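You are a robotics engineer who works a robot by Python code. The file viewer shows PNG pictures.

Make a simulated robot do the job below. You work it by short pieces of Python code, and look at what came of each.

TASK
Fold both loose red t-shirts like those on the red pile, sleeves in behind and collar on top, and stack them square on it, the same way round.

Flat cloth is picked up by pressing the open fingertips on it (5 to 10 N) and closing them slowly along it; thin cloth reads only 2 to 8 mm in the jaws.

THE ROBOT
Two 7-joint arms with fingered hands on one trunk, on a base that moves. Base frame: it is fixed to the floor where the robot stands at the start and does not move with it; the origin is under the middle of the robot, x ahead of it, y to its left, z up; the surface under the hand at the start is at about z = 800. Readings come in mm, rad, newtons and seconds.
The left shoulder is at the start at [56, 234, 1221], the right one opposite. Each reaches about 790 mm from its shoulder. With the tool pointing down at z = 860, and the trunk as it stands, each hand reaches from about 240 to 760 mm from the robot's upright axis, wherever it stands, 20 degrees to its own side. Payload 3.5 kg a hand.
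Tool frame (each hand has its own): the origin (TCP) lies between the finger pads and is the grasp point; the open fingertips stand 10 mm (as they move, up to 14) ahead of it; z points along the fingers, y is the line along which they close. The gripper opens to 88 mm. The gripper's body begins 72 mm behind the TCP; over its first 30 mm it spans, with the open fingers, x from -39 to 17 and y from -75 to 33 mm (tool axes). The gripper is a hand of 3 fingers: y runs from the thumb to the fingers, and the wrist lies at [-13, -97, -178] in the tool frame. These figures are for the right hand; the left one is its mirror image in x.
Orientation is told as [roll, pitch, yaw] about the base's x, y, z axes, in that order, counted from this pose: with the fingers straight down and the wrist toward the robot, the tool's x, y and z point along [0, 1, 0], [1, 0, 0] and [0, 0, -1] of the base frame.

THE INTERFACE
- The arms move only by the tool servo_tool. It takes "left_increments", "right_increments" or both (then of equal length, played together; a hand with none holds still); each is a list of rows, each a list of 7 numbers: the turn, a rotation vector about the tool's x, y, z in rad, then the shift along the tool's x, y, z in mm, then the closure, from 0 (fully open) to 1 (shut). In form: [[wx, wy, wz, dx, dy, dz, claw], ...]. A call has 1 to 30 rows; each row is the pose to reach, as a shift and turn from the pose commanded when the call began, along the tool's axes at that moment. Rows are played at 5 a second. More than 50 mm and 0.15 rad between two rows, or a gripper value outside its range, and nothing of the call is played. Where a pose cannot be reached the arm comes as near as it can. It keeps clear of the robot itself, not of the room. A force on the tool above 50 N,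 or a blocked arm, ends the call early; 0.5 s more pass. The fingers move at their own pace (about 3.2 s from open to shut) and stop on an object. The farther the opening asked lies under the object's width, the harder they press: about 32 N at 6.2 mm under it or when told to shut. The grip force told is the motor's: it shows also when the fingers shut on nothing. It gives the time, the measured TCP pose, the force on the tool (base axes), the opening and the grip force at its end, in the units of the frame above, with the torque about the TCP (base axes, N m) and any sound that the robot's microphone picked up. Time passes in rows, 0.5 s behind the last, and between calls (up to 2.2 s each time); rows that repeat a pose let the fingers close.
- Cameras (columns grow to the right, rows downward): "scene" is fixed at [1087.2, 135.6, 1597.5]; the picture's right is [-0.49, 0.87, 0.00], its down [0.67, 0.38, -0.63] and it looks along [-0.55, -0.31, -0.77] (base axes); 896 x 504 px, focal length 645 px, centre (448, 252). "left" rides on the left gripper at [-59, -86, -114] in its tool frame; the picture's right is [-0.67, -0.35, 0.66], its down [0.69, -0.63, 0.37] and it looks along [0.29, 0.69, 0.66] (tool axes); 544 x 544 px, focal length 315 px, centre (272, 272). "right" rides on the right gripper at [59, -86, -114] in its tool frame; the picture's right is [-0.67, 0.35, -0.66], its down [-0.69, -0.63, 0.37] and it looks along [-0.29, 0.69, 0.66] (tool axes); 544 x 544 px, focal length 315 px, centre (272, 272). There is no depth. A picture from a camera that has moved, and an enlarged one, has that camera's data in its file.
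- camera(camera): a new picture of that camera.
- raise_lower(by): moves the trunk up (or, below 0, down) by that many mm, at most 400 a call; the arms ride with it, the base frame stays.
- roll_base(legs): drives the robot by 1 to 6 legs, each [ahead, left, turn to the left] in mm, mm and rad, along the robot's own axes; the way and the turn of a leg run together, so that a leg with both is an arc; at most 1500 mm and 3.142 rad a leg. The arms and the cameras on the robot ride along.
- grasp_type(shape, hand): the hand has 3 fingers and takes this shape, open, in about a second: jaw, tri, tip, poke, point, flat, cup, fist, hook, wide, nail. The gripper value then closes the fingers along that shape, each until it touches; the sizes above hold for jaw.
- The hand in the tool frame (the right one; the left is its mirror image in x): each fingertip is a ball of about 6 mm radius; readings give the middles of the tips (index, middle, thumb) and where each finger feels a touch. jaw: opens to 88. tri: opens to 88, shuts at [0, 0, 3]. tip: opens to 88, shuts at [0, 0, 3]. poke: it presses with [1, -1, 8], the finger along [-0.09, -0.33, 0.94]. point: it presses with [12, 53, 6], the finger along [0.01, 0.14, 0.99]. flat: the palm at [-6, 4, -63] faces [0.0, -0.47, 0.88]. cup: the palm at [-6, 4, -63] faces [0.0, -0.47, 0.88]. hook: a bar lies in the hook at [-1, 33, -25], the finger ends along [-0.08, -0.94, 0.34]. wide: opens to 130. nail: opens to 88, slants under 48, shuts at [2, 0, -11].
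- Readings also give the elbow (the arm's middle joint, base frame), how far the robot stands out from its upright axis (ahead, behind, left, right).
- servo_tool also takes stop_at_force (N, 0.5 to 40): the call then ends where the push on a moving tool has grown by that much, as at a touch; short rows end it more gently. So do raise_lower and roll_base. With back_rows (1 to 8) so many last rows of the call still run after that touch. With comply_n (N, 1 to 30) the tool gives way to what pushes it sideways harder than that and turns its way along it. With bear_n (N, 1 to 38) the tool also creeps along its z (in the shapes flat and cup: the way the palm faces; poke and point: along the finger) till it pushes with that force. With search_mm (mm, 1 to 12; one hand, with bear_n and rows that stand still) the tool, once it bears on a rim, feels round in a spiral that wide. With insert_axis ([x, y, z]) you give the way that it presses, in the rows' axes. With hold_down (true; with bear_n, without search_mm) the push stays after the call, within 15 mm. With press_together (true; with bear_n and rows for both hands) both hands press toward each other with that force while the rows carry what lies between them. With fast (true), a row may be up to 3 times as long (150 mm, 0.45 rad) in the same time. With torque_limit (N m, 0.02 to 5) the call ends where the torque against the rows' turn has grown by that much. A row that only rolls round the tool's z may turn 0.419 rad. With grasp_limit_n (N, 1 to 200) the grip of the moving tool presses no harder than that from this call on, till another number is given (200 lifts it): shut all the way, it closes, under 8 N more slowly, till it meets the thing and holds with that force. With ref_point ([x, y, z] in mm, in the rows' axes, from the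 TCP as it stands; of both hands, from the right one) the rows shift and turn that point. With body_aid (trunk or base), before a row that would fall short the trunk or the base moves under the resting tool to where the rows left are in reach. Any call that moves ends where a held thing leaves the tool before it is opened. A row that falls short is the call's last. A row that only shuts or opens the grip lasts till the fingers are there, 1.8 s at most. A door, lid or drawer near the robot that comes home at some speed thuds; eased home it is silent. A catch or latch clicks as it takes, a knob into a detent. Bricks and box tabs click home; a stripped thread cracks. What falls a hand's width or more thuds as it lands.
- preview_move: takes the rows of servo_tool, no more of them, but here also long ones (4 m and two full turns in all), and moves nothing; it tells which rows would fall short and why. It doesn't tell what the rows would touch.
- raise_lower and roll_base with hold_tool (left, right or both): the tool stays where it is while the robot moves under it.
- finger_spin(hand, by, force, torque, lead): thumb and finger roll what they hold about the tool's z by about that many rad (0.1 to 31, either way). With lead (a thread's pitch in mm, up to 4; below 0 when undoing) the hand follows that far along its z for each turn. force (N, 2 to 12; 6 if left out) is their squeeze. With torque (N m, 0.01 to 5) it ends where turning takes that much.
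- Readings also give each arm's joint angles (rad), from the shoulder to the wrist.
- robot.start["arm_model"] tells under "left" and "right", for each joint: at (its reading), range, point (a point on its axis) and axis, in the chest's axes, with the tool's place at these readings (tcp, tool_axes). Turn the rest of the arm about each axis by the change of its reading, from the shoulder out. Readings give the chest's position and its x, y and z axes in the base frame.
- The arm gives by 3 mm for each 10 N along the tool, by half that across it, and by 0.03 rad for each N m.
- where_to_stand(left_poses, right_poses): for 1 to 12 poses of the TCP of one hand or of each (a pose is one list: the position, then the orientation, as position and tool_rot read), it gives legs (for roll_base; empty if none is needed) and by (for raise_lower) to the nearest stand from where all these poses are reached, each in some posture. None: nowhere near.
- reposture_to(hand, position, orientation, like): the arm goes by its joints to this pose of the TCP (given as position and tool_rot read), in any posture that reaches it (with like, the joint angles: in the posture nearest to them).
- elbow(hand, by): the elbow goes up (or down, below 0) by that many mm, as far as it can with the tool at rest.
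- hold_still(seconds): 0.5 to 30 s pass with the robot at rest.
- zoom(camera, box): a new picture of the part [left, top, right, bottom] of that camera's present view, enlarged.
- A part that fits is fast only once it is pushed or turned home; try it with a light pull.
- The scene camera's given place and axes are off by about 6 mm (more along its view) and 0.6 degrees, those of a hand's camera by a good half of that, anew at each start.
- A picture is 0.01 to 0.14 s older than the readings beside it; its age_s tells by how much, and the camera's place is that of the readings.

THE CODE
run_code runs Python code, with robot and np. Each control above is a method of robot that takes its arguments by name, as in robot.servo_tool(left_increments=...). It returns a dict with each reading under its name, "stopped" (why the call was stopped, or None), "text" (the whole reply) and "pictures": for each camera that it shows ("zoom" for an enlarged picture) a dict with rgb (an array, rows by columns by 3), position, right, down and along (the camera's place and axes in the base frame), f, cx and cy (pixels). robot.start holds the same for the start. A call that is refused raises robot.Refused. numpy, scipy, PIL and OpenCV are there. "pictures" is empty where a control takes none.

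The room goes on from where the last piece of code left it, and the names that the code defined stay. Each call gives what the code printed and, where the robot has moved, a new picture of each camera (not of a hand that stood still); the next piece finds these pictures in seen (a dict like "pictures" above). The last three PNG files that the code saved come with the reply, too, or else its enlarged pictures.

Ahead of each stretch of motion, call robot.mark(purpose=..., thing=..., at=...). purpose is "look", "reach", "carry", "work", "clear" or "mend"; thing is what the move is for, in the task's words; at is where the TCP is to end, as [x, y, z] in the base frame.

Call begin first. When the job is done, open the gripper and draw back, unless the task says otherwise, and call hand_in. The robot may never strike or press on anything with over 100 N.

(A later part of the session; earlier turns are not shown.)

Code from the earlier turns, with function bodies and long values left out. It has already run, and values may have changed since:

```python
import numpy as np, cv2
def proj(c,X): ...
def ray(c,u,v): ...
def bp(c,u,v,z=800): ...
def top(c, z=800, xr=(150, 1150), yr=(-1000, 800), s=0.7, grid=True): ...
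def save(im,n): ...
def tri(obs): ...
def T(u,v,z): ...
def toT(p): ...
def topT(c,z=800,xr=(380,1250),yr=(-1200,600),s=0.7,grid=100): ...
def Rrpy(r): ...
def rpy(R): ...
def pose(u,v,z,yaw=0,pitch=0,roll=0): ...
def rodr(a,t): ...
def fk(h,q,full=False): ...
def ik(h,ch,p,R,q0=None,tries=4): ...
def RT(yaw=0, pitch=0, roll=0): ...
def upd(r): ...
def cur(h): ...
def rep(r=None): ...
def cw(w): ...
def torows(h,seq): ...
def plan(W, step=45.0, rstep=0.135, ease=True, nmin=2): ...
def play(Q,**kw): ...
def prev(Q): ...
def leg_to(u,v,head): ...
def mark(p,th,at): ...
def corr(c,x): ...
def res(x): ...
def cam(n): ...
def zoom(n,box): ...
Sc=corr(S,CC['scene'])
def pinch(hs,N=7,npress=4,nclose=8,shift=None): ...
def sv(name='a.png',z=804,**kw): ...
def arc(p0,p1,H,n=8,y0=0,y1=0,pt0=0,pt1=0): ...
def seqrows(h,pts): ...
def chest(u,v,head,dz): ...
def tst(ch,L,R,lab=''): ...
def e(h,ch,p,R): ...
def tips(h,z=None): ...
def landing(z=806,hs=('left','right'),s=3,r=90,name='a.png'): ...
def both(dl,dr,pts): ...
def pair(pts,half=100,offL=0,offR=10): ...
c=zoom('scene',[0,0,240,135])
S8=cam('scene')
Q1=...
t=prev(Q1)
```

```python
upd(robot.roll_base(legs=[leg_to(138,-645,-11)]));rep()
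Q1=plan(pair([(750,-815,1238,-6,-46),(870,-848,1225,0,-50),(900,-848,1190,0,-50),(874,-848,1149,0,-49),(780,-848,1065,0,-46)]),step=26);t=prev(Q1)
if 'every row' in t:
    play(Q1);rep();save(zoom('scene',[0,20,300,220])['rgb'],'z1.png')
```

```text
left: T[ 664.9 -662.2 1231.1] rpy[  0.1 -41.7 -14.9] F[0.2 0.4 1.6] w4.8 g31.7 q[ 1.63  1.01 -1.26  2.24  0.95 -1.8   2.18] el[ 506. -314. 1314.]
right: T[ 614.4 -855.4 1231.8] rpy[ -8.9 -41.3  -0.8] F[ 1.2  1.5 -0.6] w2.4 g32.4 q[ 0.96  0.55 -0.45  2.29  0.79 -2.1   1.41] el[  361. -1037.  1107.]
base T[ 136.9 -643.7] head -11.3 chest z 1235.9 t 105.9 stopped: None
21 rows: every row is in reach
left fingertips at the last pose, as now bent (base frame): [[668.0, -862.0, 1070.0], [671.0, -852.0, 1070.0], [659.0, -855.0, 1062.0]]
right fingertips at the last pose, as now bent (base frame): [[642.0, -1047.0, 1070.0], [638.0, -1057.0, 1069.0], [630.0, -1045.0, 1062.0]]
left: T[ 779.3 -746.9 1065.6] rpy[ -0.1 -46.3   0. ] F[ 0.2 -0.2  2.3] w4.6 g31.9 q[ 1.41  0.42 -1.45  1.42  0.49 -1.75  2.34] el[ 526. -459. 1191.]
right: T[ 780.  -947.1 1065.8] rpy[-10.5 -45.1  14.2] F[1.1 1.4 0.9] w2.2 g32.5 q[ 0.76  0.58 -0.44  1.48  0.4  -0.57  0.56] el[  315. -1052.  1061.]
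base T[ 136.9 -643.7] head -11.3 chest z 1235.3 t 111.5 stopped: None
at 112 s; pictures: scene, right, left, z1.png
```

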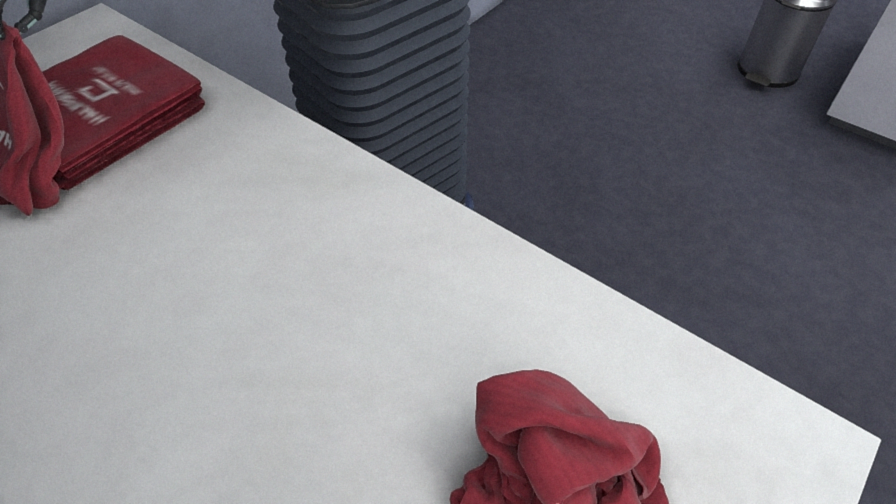

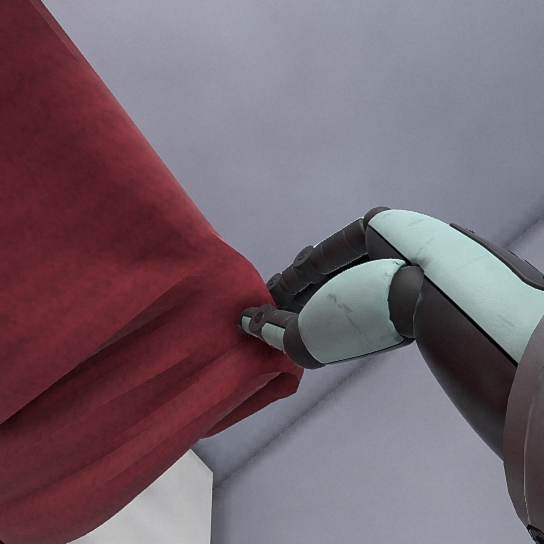

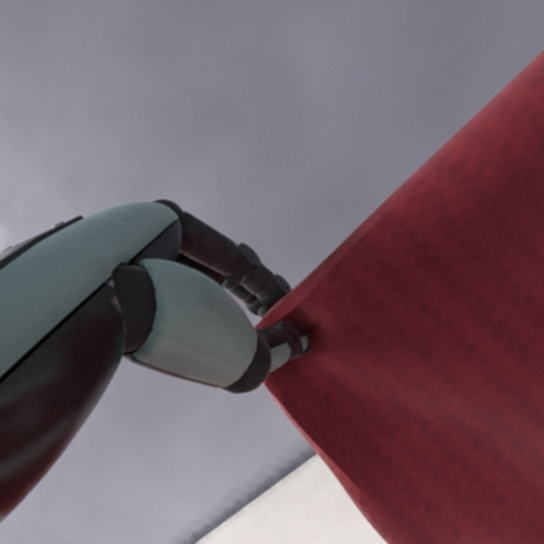

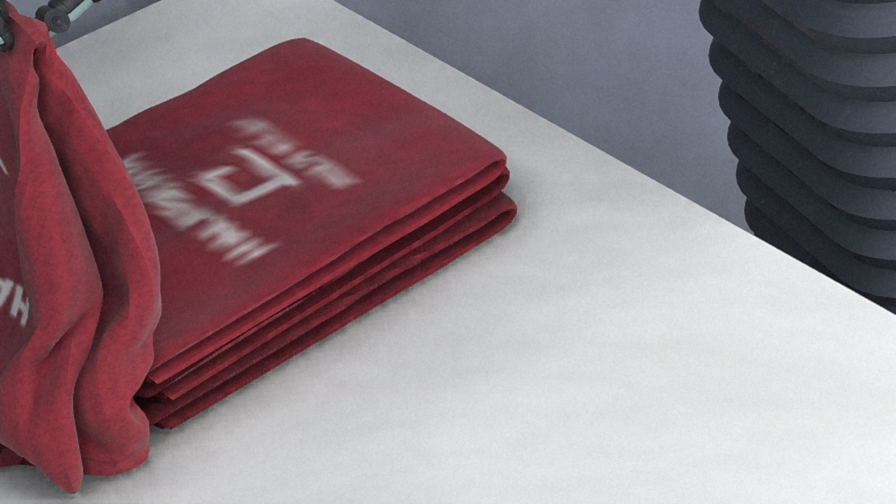

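```python
Q1=plan(pair([(690,-848,992,0,-44),(615,-848,930,0,-42),(566,-848,895,0,-40)]),step=24);t=prev(Q1)
if 'every row' in t:
    play(Q1);rep();c=zoom('scene',[0,10,280,210]);save(c['rgb'],'z1.png');save(topT(c,872,xr=(440,960),yr=(-1060,-620),s=1.5,grid=50),'a.png')
```

```text
13 rows: every row is in reach
left fingertips at the last pose, as now bent (base frame): [[457.0, -830.0, 900.0], [460.0, -821.0, 900.0], [447.0, -823.0, 893.0]]
right fingertips at the last pose, as now bent (base frame): [[430.0, -1016.0, 898.0], [427.0, -1026.0, 898.0], [418.0, -1014.0, 891.0]]
left: T[ 564.9 -747.9  896.3] rpy[  0.3 -39.7  -0.2] F[0.7 0.1 0.8] w4.6 g31.9 q[ 0.86  0.2  -1.5   1.66  0.33 -2.31  2.61] el[ 438. -459. 1028.]
right: T[ 565.3 -948.   895.1] rpy[ -7.9 -39.2  13. ] F[1.3 0.6 1. ] w2.2 g31.7 q[ 0.    0.6  -0.36  1.94  0.09 -0.41  0.56] el[  100. -1048.   980.]
base T[ 136.9 -643.7] head -11.3 chest z 1236.4 t 114.9 stopped: None
at 115 s; pictures: scene, right, left, z1.png, a.png
```

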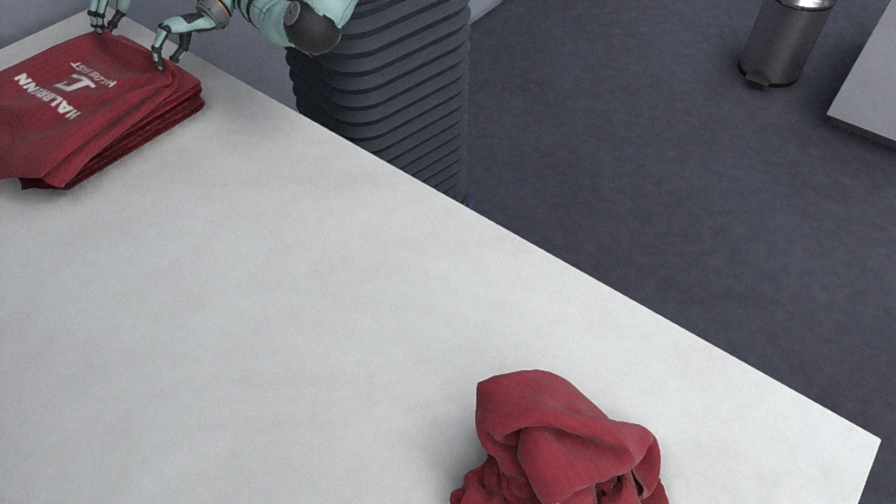

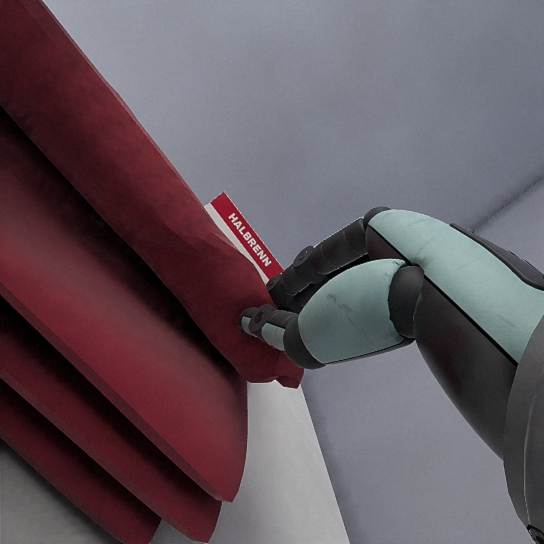

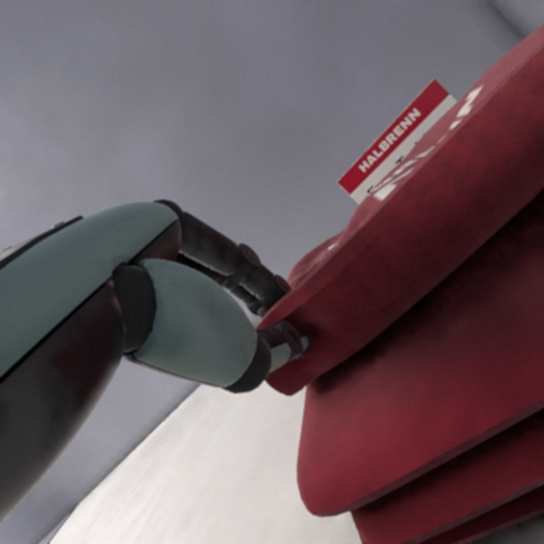

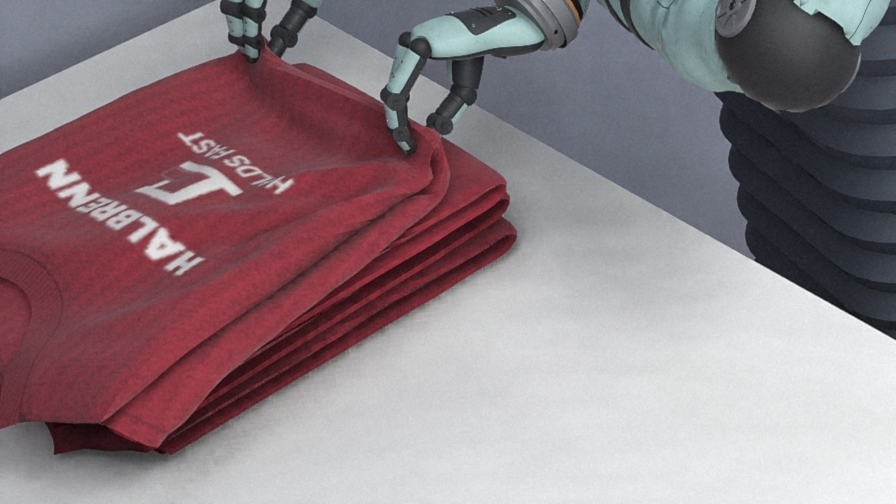

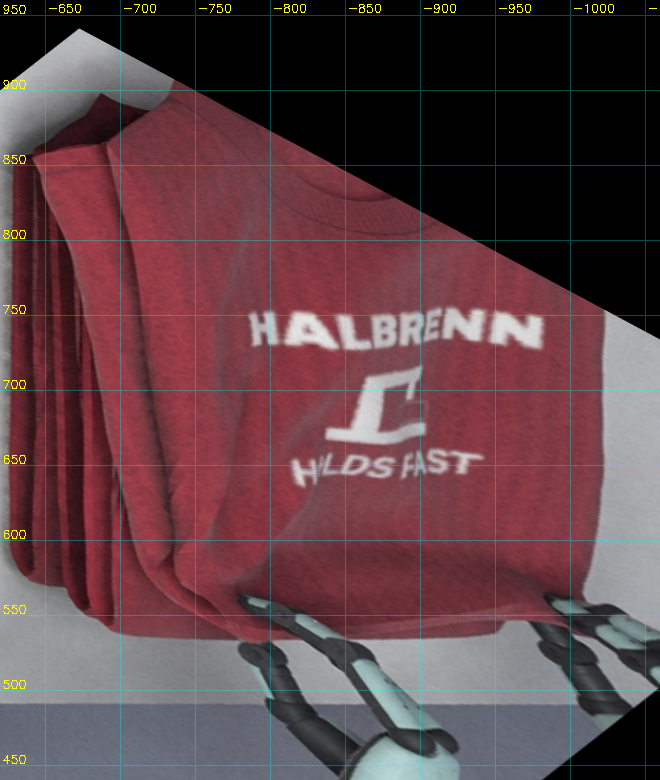

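```python
Q1=plan(pair([(539,-848,879,0,-45)],half=102),step=15);t=prev(Q1)
if 'every row' in t:
    play(Q1);rep();c=zoom('scene',[0,10,280,210]);save(c['rgb'],'z1.png');save(topT(c,880,xr=(440,960),yr=(-1060,-620),s=1.5,grid=50),'a.png')
```

```text
4 rows: every row is in reach
left fingertips at the last pose, as now bent (base frame): [[431.0, -824.0, 883.0], [435.0, -816.0, 884.0], [422.0, -818.0, 875.0]]
right fingertips at the last pose, as now bent (base frame): [[404.0, -1014.0, 883.0], [400.0, -1024.0, 882.0], [392.0, -1012.0, 875.0]]
left: T[ 539.4 -745.9  879.3] rpy[ -0.1 -45.2   0.2] F[ 2.3 -0.9  3.3] w4.6 g31.8 q[ 0.73  0.16 -1.52  1.6   0.11 -2.31  2.6 ] el[ 405. -458.  999.]
right: T[ 539.2 -949.9  879.1] rpy[ -9.9 -43.9  14.1] F[1.5 2.8 2.6] w2.2 g32.0 q[-0.13  0.52 -0.3   1.92 -0.07 -0.19  0.48] el[   64. -1022.   970.]
base T[ 136.9 -643.7] head -11.3 chest z 1235.9 t 116.3 stopped: None
at 117 s; pictures: scene, right, left, z1.png, a.png
```

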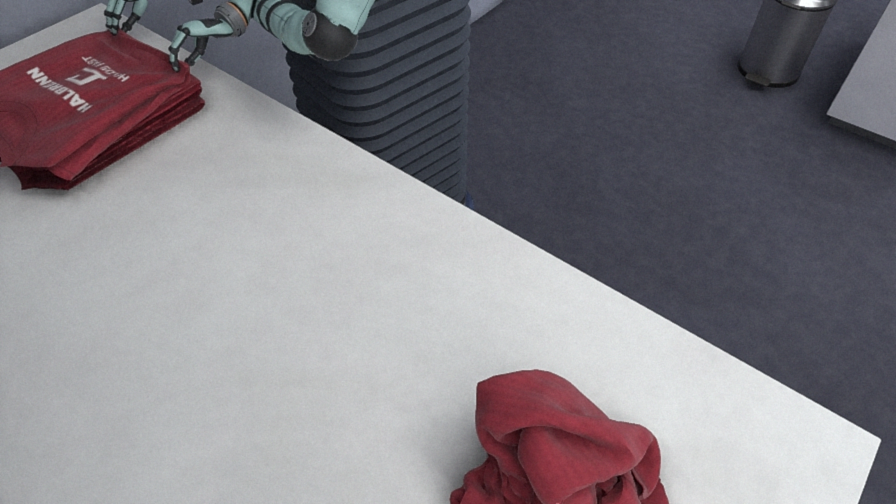

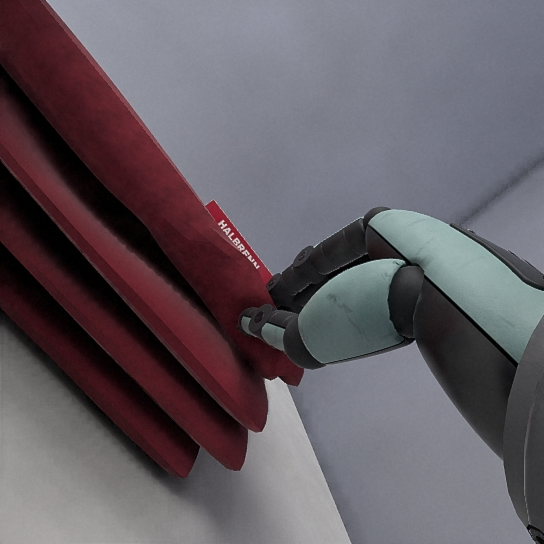

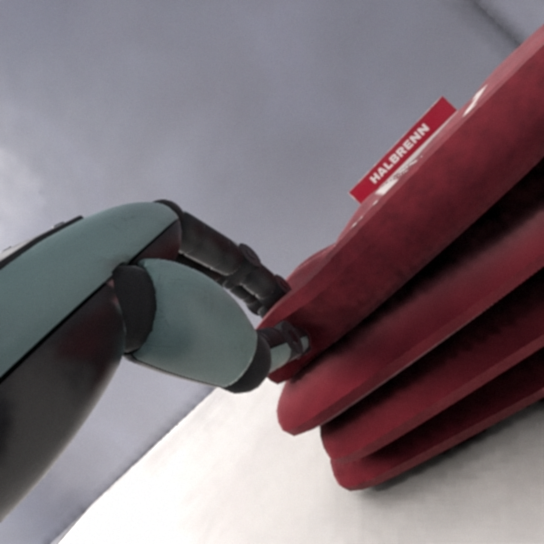

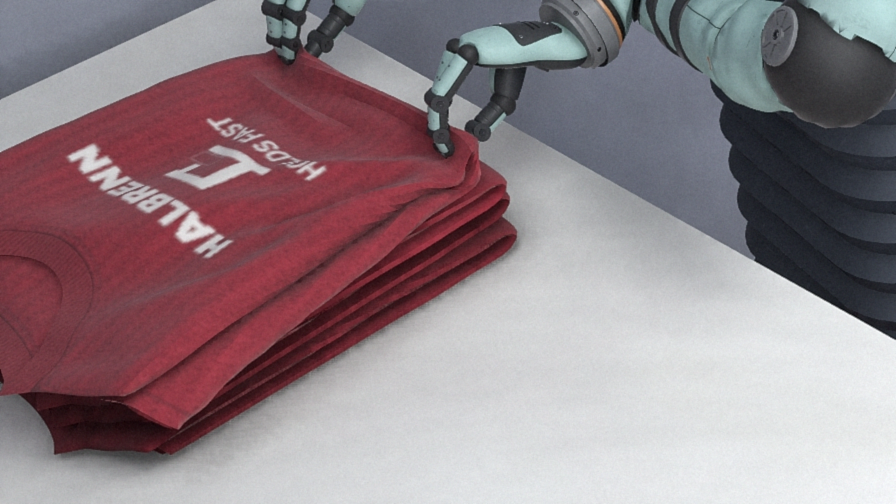

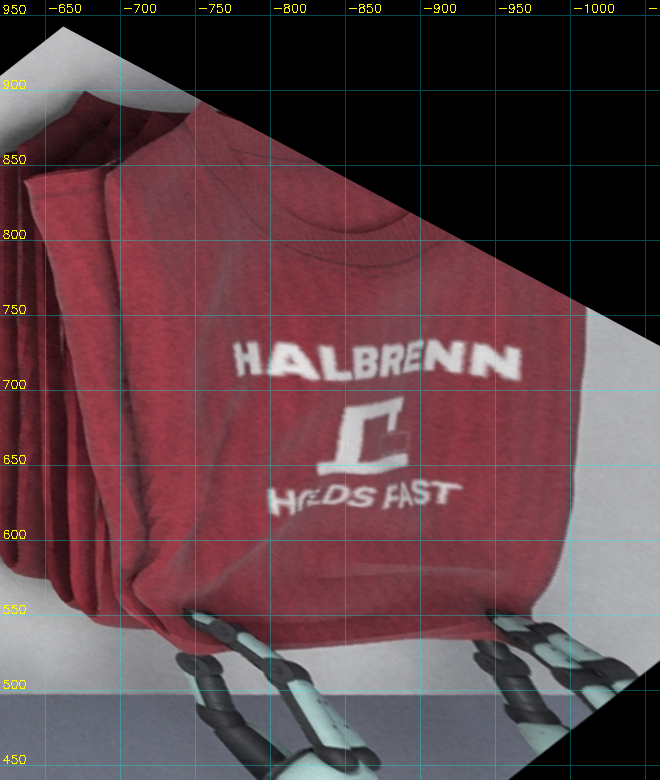

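```python
mark('clear','folded red t-shirt',(500,-848,1000))
def addc(W,cs): 
    for h in W: W[h]=[(p,R,c) for (p,R,_),c in zip(W[h],cs)]
    return W
W=addc(pair([(539,-848,880,0,-45),(538,-848,881,0,-45),(536,-848,882,0,-45),(532,-848,883,0,-45),(524,-848,884,0,-45),(510,-848,886,0,-45),(496,-848,892,0,-45)],half=102),[cw(w) for w in (9,14,20,26,30,32,34)])
Q={h:seqrows(h,W[h]) for h in W};t=prev(Q)
if 'every row' in t:
    play(Q);rep()
    Q=plan(addc(pair([(495,-848,930,0,-35),(540,-840,1020,0,-5,120)],half=105,offR=0),[cw(45),cw(60)]));t=prev(Q)
    if 'every row' in t: play(Q);rep()
    c=zoom('scene',[0,10,280,210]);save(c['rgb'],'z1.png')
```

```text
7 rows: every row is in reach
left fingertips at the last pose, as now bent (base frame): [[388.0, -818.0, 896.0], [392.0, -809.0, 897.0], [378.0, -811.0, 887.0]]
right fingertips at the last pose, as now bent (base frame): [[361.0, -1008.0, 896.0], [357.0, -1018.0, 895.0], [349.0, -1006.0, 888.0]]
left: T[ 496.2 -746.1  892. ] rpy[  0.  -44.8   0. ] F[-0.3 -0.6  0. ] w33.4 g0.1 q[ 0.6   0.12 -1.49  1.7  -0.   -2.37  2.5 ] el[ 370. -454.  976.]
right: T[ 495.5 -949.9  891.8] rpy[ -9.5 -44.4  13.8] F[1.5 0.9 0.8] w33.1 g0.1 q[-0.27  0.55 -0.27  2.06 -0.08 -0.18  0.48] el[   20. -1020.   982.]
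base T[ 136.9 -643.7] head -11.3 chest z 1235.7 t 119.0 stopped: None
7 rows: every row is in reach
left fingertips at the last pose, as now bent (base frame): [[449.0, -800.0, 1019.0], [452.0, -786.0, 1019.0], [405.0, -788.0, 1016.0]]
right fingertips at the last pose, as now bent (base frame): [[415.0, -1028.0, 1019.0], [414.0, -1043.0, 1019.0], [370.0, -1026.0, 1016.0]]
left: T[ 541.2 -719.9 1019.4] rpy[ 0.1 -4.9  0. ] F[-1.5 -0.4  0.8] w59.3 g0.1 q[ 0.58 -0.12 -0.64  2.04  0.79 -2.78  1.97] el[ 359. -516.  986.]
right: T[ 541.1 -959.8 1019.4] rpy[-0.3 -5.2 -0.3] F[-0.1  0.6  0.4] w59.0 g0.1 q[ 0.44  0.76 -0.22  2.22  1.22 -1.88  1.14] el[  218. -1102.  1042.]
base T[ 136.9 -643.7] head -11.3 chest z 1235.8 t 121.6 stopped: None
at 122 s; pictures: scene, right, left, z1.png
```

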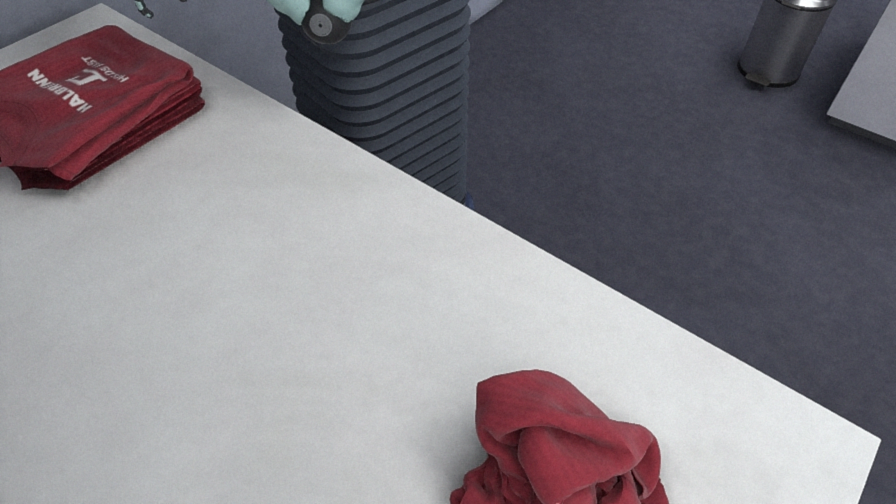

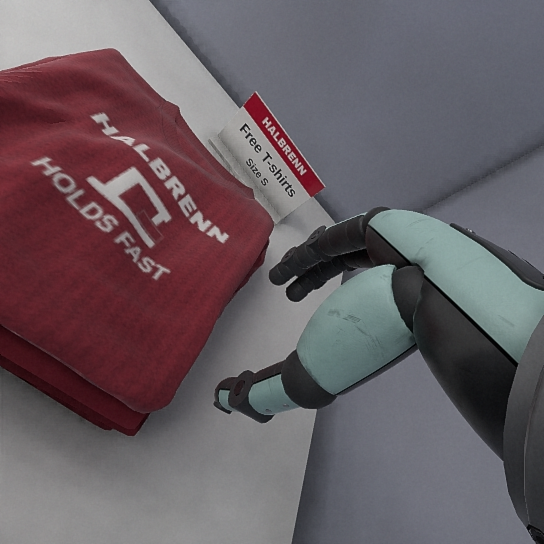

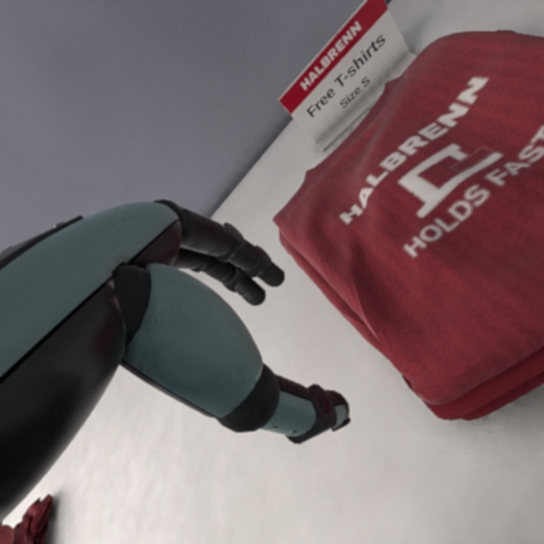

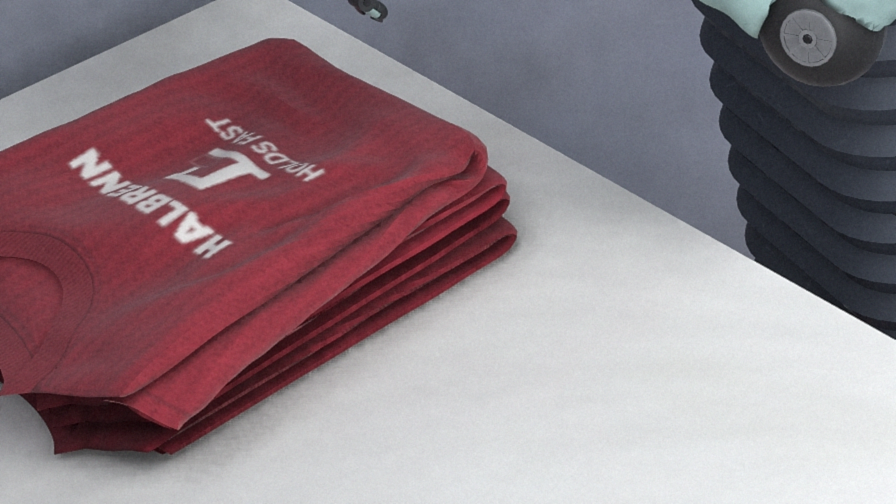

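```python
R9=cam('right');L9=cam('left');Z9=c
for n,o in dict(H=[(Z9,208,258),(R9,103,113),(L9,342,216)],N=[(Z9,68,163),(R9,228,238),(L9,487,79)],H2=[(Z9,310,183),(R9,44,157),(L9,405,247)],hemc=[(Z9,178,428),(L9,273,219)],sh=[(Z9,122,397),(L9,306,172)]).items():
    X,e_=tri(o);print(n,toT(X).round(),e_)
kw=dict(xr=(460,960),yr=(-1060,-620),s=1.15,grid=50)
save(np.hstack([topT(Z9,872,**kw),topT(L9,872,**kw),topT(R9,872,**kw)]),'a.png')
save(zoom('left',[250,100,544,430])['rgb'],'z1.png');save(zoom('right',[0,30,330,450])['rgb'],'z2.png')
```

```text
H [ 732. -770.  884.] [array([1.3, 0.1]), array([0.8, 0.9]), array([-0.8, -0. ])]
N [ 731. -951.  882.] [array([4.6, 1.2]), array([0.4, 3.4]), array([-5.9, -1.5])]
H2 [ 638. -789.  885.] [array([-0.6, -0.5]), array([1.2, 0.4]), array([-0.2,  1.5])]
hemc [ 839. -686.  862.] [array([-30.4, -12.1]), array([ 2.2, 12.4])]
sh [ 845. -761.  861.] [array([-43.4, -22.7]), array([ 3.3, 20.2])]
at 122 s; pictures: a.png, z1.png, z2.png
```

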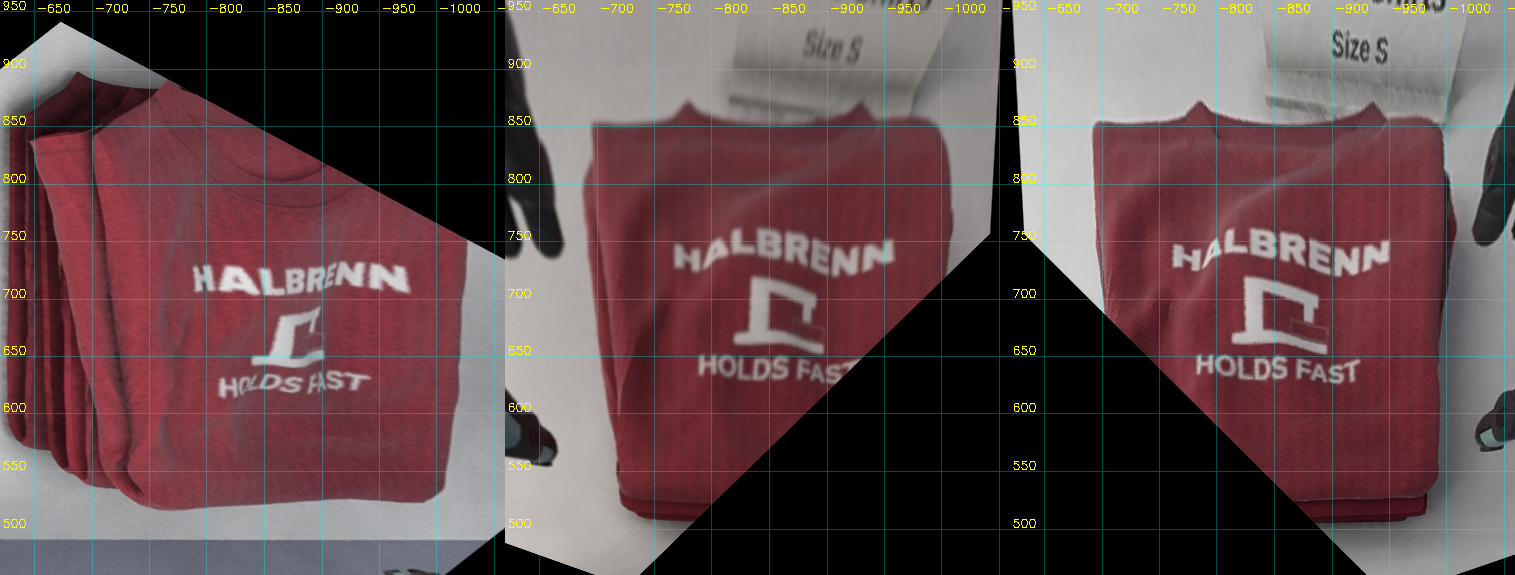

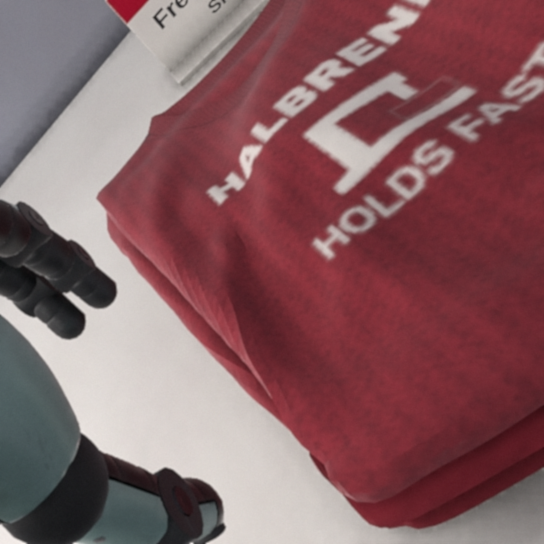

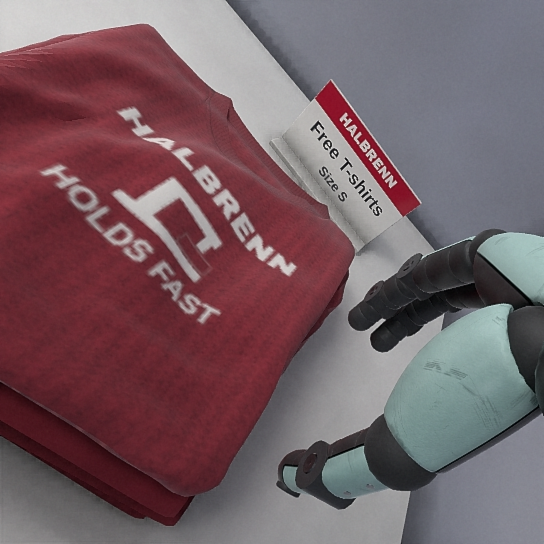

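```python
for n,o in dict(hemc=[(Z9,178,428),(L9,280,238)],sh=[(Z9,122,397),(L9,273,219),(R9,115,48)],tipL=[(Z9,3,394),(L9,306,172),(R9,178,107)],tipR=[(L9,416,54),(R9,253,189)]).items():
    X,e_=tri(o);print(n,toT(X).round(),e_)
for z in (850,860,870): print(z,'right edge',[toT(bp(R9,*p,z)).round() for p in ((274,224),(268,245),(262,265),(230,300),(170,400))])
```

```text
hemc [ 831. -682.  850.] [array([-6.3, -2. ]), array([0.4, 2.5])]
sh [ 844. -697.  877.] [array([-0.9, -0.6]), array([-0.5,  0.5]), array([0.1, 0.9])]
tipL [ 887. -779.  863.] [array([0. , 0.7]), array([ 0.8, -0.7]), array([-0.7, -1. ])]
tipR [ 768. -927.  932.] [array([-0.7, -1. ]), array([-0.7,  0.6])]
850 right edge [array([  884., -1002.,   850.]), array([  830., -1011.,   850.]), array([  785., -1017.,   850.]), array([  693., -1001.,   850.]), array([ 558., -999.,  850.])]
860 right edge [array([ 868., -999.,  860.]), array([  816., -1007.,   860.]), array([  772., -1013.,   860.]), array([ 684., -998.,  860.]), array([ 554., -996.,  860.])]
870 right edge [array([ 852., -995.,  870.]), array([  802., -1003.,   870.]), array([  760., -1009.,   870.]), array([ 675., -994.,  870.]), array([ 549., -992.,  870.])]
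at 122 s; pictures: none, as the robot has not moved
```

```python
mark('reach','crumpled red t-shirt',(780,220,900))
upd(robot.roll_base(legs=[leg_to(200,-20,0)]));rep()
save(zoom('scene',[430,350,700,504])['rgb'],'z1.png')
```

```text
left: T[ 608.8  -32.7 1019.5] rpy[ 0.2 -4.9 11.1] F[-1.7  1.3  0.3] w59.3 g0.1 q[ 0.58 -0.12 -0.64  2.04  0.79 -2.79  1.97] el[390. 134. 986.]
right: T[ 654.7 -268.1 1019. ] rpy[-0.2 -5.2 10.8] F[0.8 0.7 0.9] w59.0 g0.0 q[ 0.44  0.76 -0.22  2.22  1.22 -1.88  1.14] el[ 365. -468. 1042.]
base T[200.  -37.6] head 0.0 chest z 1235.8 t 125.2 stopped: None
at 125 s; pictures: scene, right, left, z1.png
```

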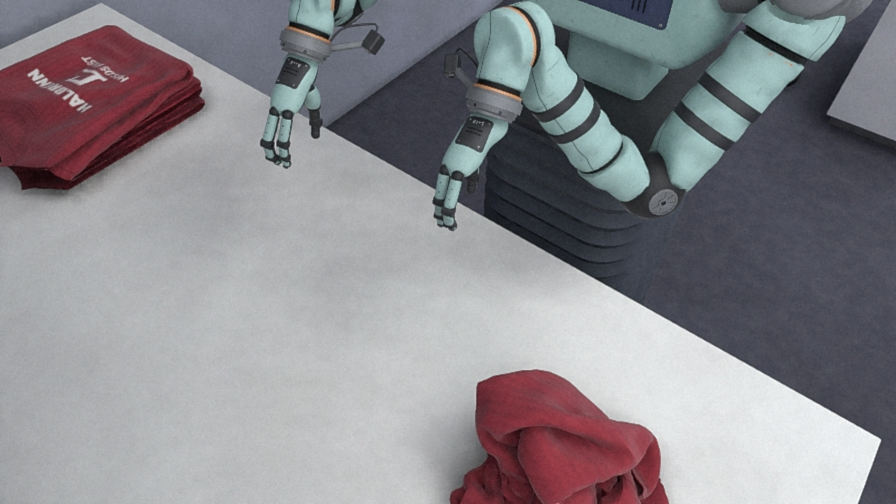

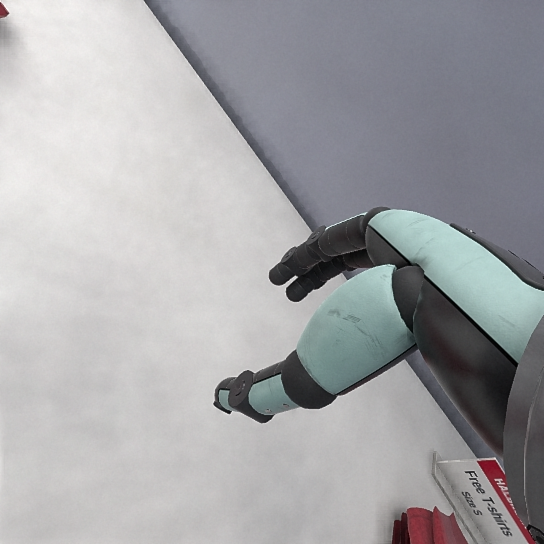

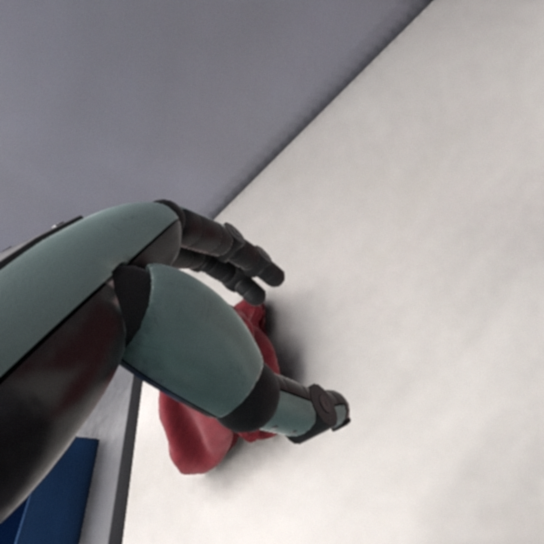

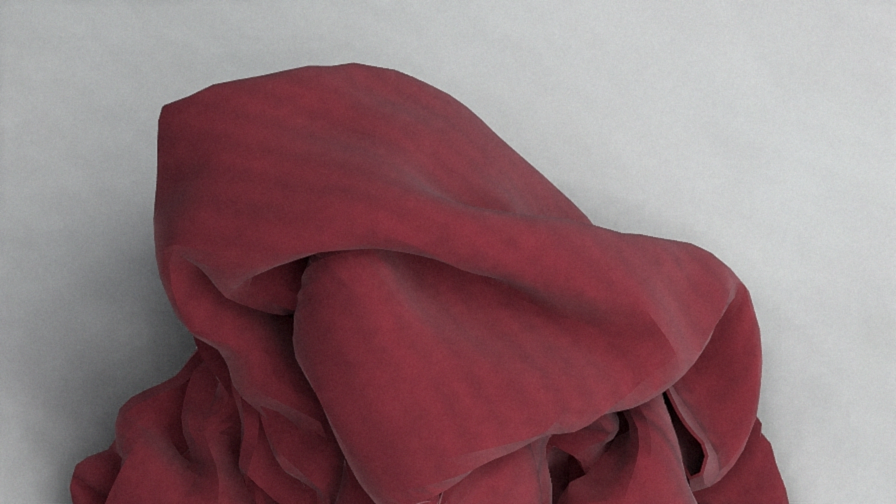

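```python
Q=plan({'left':[((700,130,1040),RT(-10,0),cw(70)),((765,235,1020),RT(-20,0),None)]});t=prev(Q)
if 'every row' in t: play(Q);rep()
La=cam('left');Sa=cam('scene');save(zoom('left',[150,250,444,544])['rgb'],'z1.png')
```

```text
9 rows: every row is in reach
left fingertips at the last pose, as now bent (base frame): [[819.0, 99.0, 1017.0], [826.0, 113.0, 1017.0], [759.0, 138.0, 1017.0]]
left: T[ 764.4  236.4 1019.6] rpy[ -0.1  -0.1 -20.1] F[-0.5  0.4  0.7] w70.3 g0.0 q[ 0.68  0.6  -0.07  1.64  1.31 -1.84  0.57] el[ 434.  347. 1056.]
right: T[ 654.9 -265.6 1019.5] rpy[-0.3 -5.2 10.8] F[0.6 1.3 0.6] w59.0 g0.0 q[ 0.44  0.76 -0.22  2.22  1.22 -1.88  1.14] el[ 365. -468. 1042.]
base T[200.1 -37.7] head 0.0 chest z 1235.9 t 128.0 stopped: None
at 128 s; pictures: scene, left, z1.png
```

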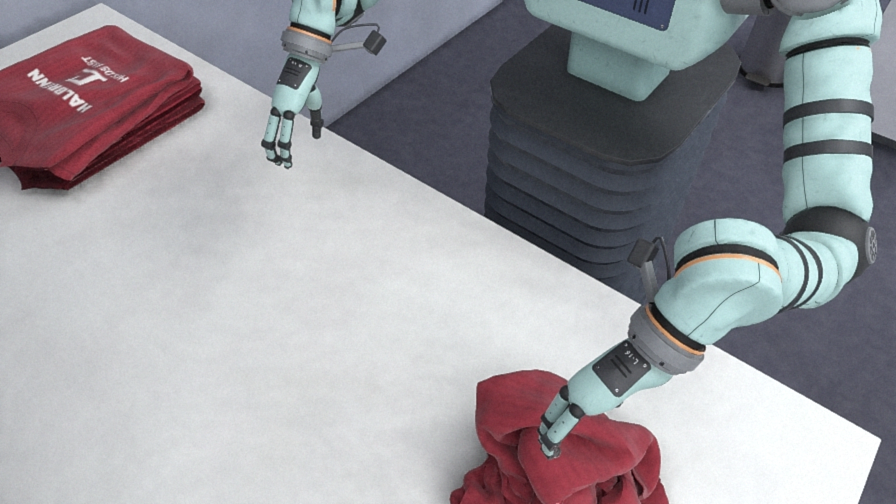

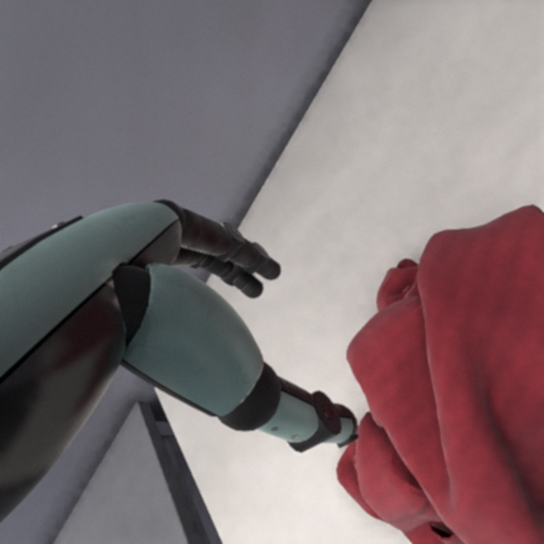

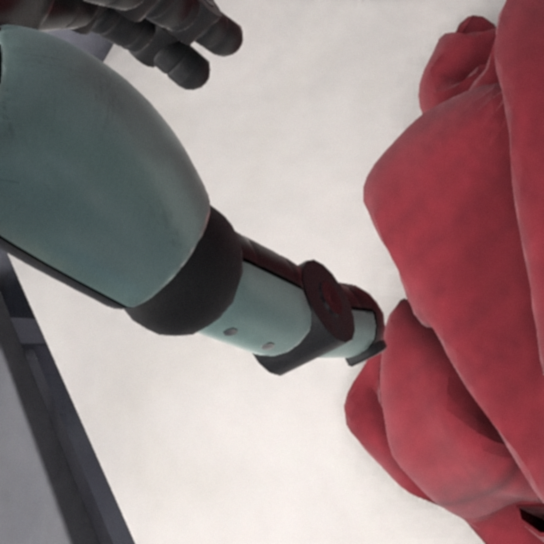

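```python
for n,o in dict(j=[(Sc,523,427),(La,420,292)],c=[(Sc,478,382),(La,532,205)],t=[(Sc,552,502),(La,347,352)],e=[(Sc,481,425),(La,437,234)]).items():
    X,e_=tri(o);print(n,toT(X).round(),e_)
kw=dict(xr=(600,950),yr=(50,400),s=1.5,grid=50)
save(np.hstack([topT(Sc,920,**kw),topT(La,920,**kw)]),'a.png')
```

```text
j [765. 177. 929.] [array([2.6, 2. ]), array([ 2.3, -4.9])]
c [743.  97. 908.] [array([0.7, 1.1]), array([ 1.8, -2.3])]
t [804. 242. 900.] [array([1.8, 0.8]), array([ 0.8, -2.4])]
e [785. 132. 911.] [array([0.9, 0.9]), array([ 1. , -1.8])]
at 128 s; pictures: a.png
```

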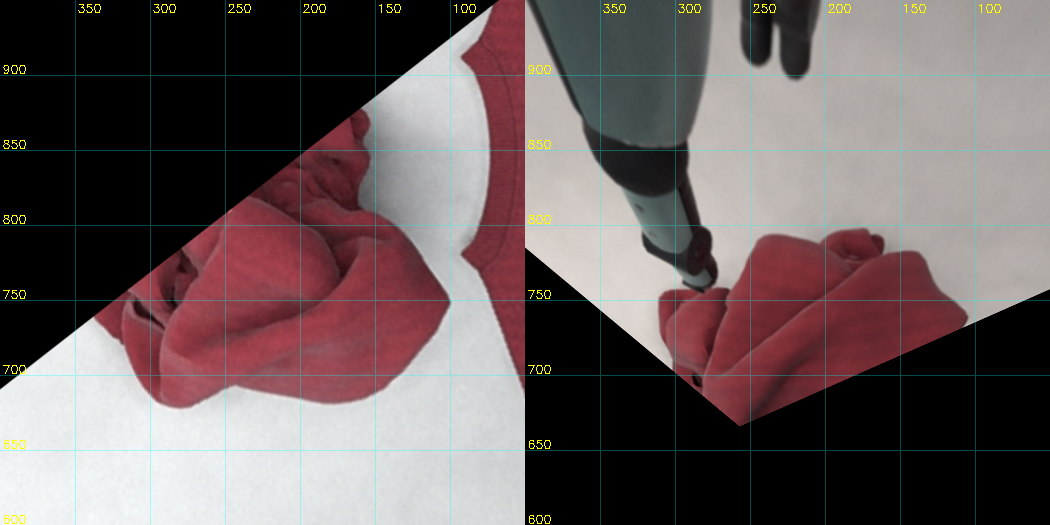

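```python
mark('reach','crumpled red t-shirt',(735,212,885))
Q=plan({'left':[((738,214,960),RT(25,0),cw(62)),((735,212,885),RT(28,0),None)]},step=35);t=prev(Q)
if 'every row' in t:
    play(Q)
    p,R=cur('left');play({'left':[(p,R,cw(w)) for w in (50,40,30,20,10,0,0,0)]});rep()
    save(zoom('scene',[430,350,700,504])['rgb'],'z1.png')
```

```text
10 rows: every row is in reach
left fingertips at the last pose, as now bent (base frame): [[798.0, 110.0, 881.0], [793.0, 123.0, 882.0], [718.0, 87.0, 882.0]]
left: T[734.5 211.7 885.4] rpy[ 0.1  0.2 28.1] F[-0.6  1.1  2.6] w9.1 g32.7 q[ 0.5   0.4  -0.32  1.65  0.6  -1.85  1.49] el[390. 297. 993.]
right: T[ 654.8 -266.2 1019.5] rpy[-0.3 -5.2 10.8] F[0.6 1.3 0.6] w59.0 g0.1 q[ 0.44  0.76 -0.22  2.22  1.22 -1.88  1.14] el[ 365. -468. 1042.]
base T[200.1 -37.7] head 0.0 chest z 1235.9 t 132.7 stopped: None
at 133 s; pictures: scene, left, z1.png
```

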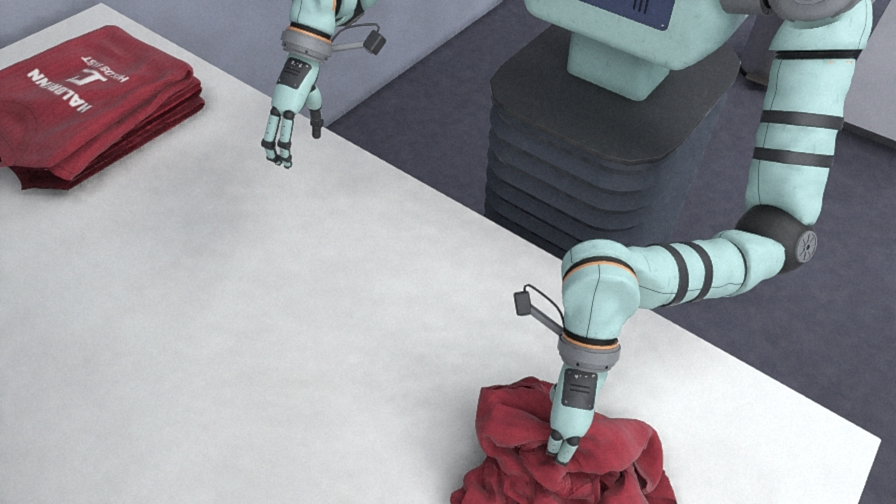

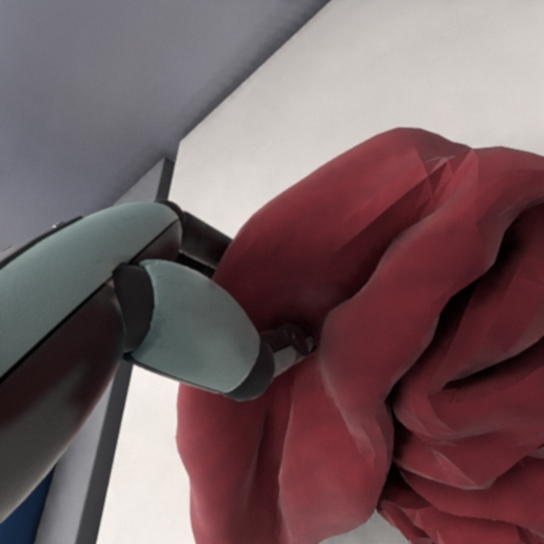

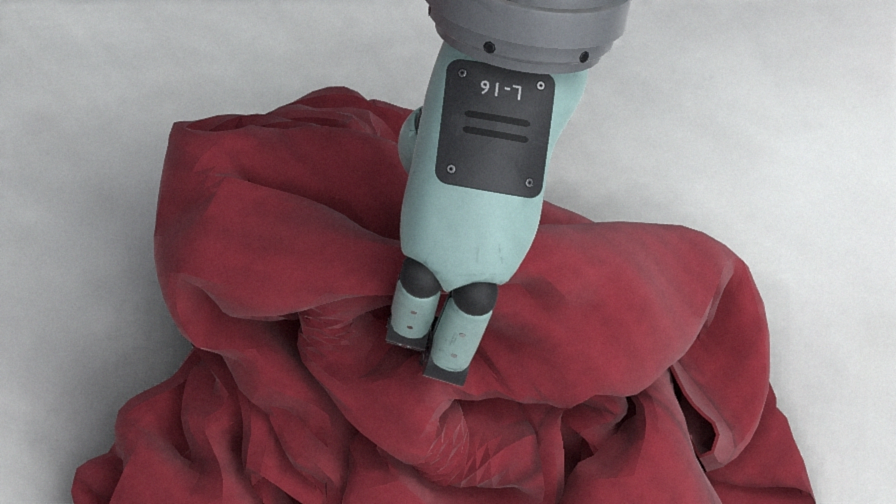

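```python
mark('work','crumpled red t-shirt',(720,30,1400))
Q=plan({'left':[((735,200,1000),RT(20,-10),None),((728,130,1220),RT(0,-40),None),((720,30,1400),RT(-20,-65),None)],
        'right':[((640,-268,1015),RT(15,-10),None),((615,-270,1005),RT(30,-25),None),((600,-270,1000),RT(45,-40),None)]},step=40);t=prev(Q)
if 'every row' in t: play(Q);rep()
```

```text
16 rows: every row is in reach
left fingertips at the last pose, as now bent (base frame): [[717.0, -85.0, 1407.0], [722.0, -76.0, 1408.0], [711.0, -78.0, 1394.0]]
right fingertips at the last pose, as now bent (base frame): [[574.0, -335.0, 1021.0], [582.0, -346.0, 1021.0], [532.0, -372.0, 975.0]]
left: T[ 717.9   30.  1399.6] rpy[  0.5 -65.3 -20.3] F[-0.2  1.3  1. ] w2.6 g31.8 q[ 1.16  0.51 -0.27  2.15  0.63 -1.51  1.09] el[ 523.  281. 1156.]
right: T[ 599.8 -270.8 1000.1] rpy[  0.1 -39.9  44.6] F[1.2 0.5 0.8] w59.3 g0.1 q[-0.14  0.78  0.04  2.17  1.74 -0.75 -0.53] el[ 202. -490. 1022.]
base T[200.1 -37.7] head 0.0 chest z 1235.7 t 137.6 stopped: None
at 138 s; pictures: scene, right, left
```

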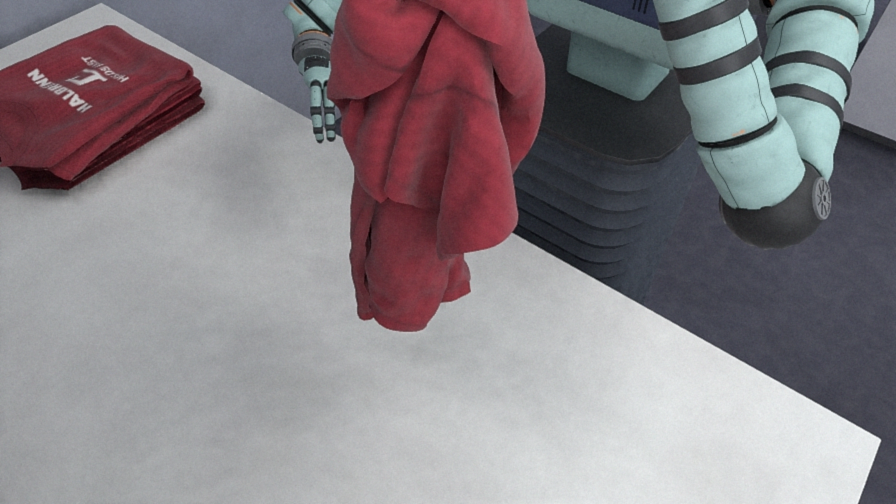

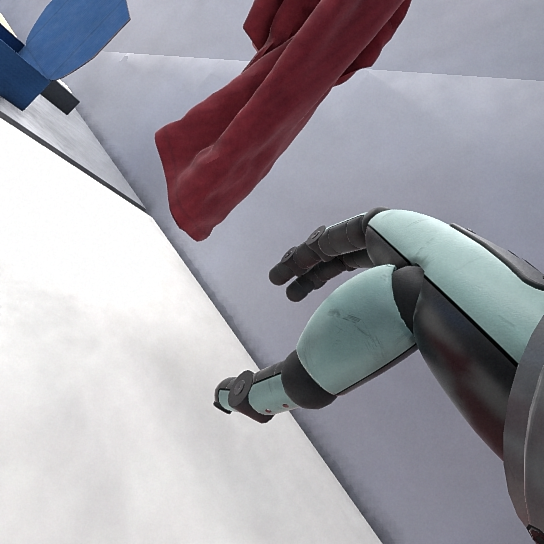

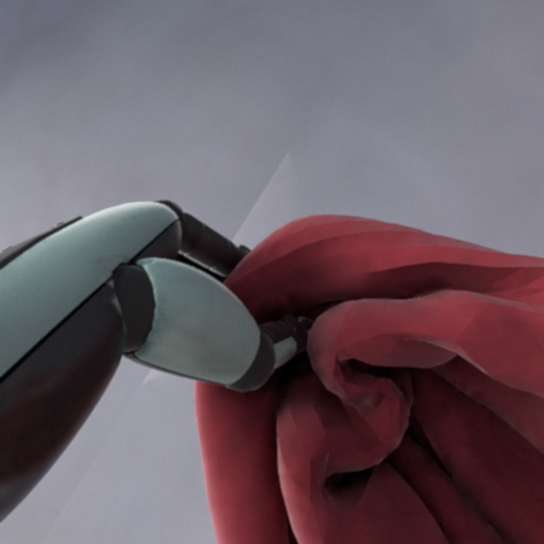

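```python
Sa=zoom('scene',[300,170,560,350]);Ra=zoom('right',[130,80,310,260]);Sb=zoom('scene',[300,0,580,260])
save(Sa['rgb'],'z1.png');save(Ra['rgb'],'z2.png');save(Sb['rgb'],'z3.png')
```

```text
at 140 s; pictures: z1.png, z2.png, z3.png
```

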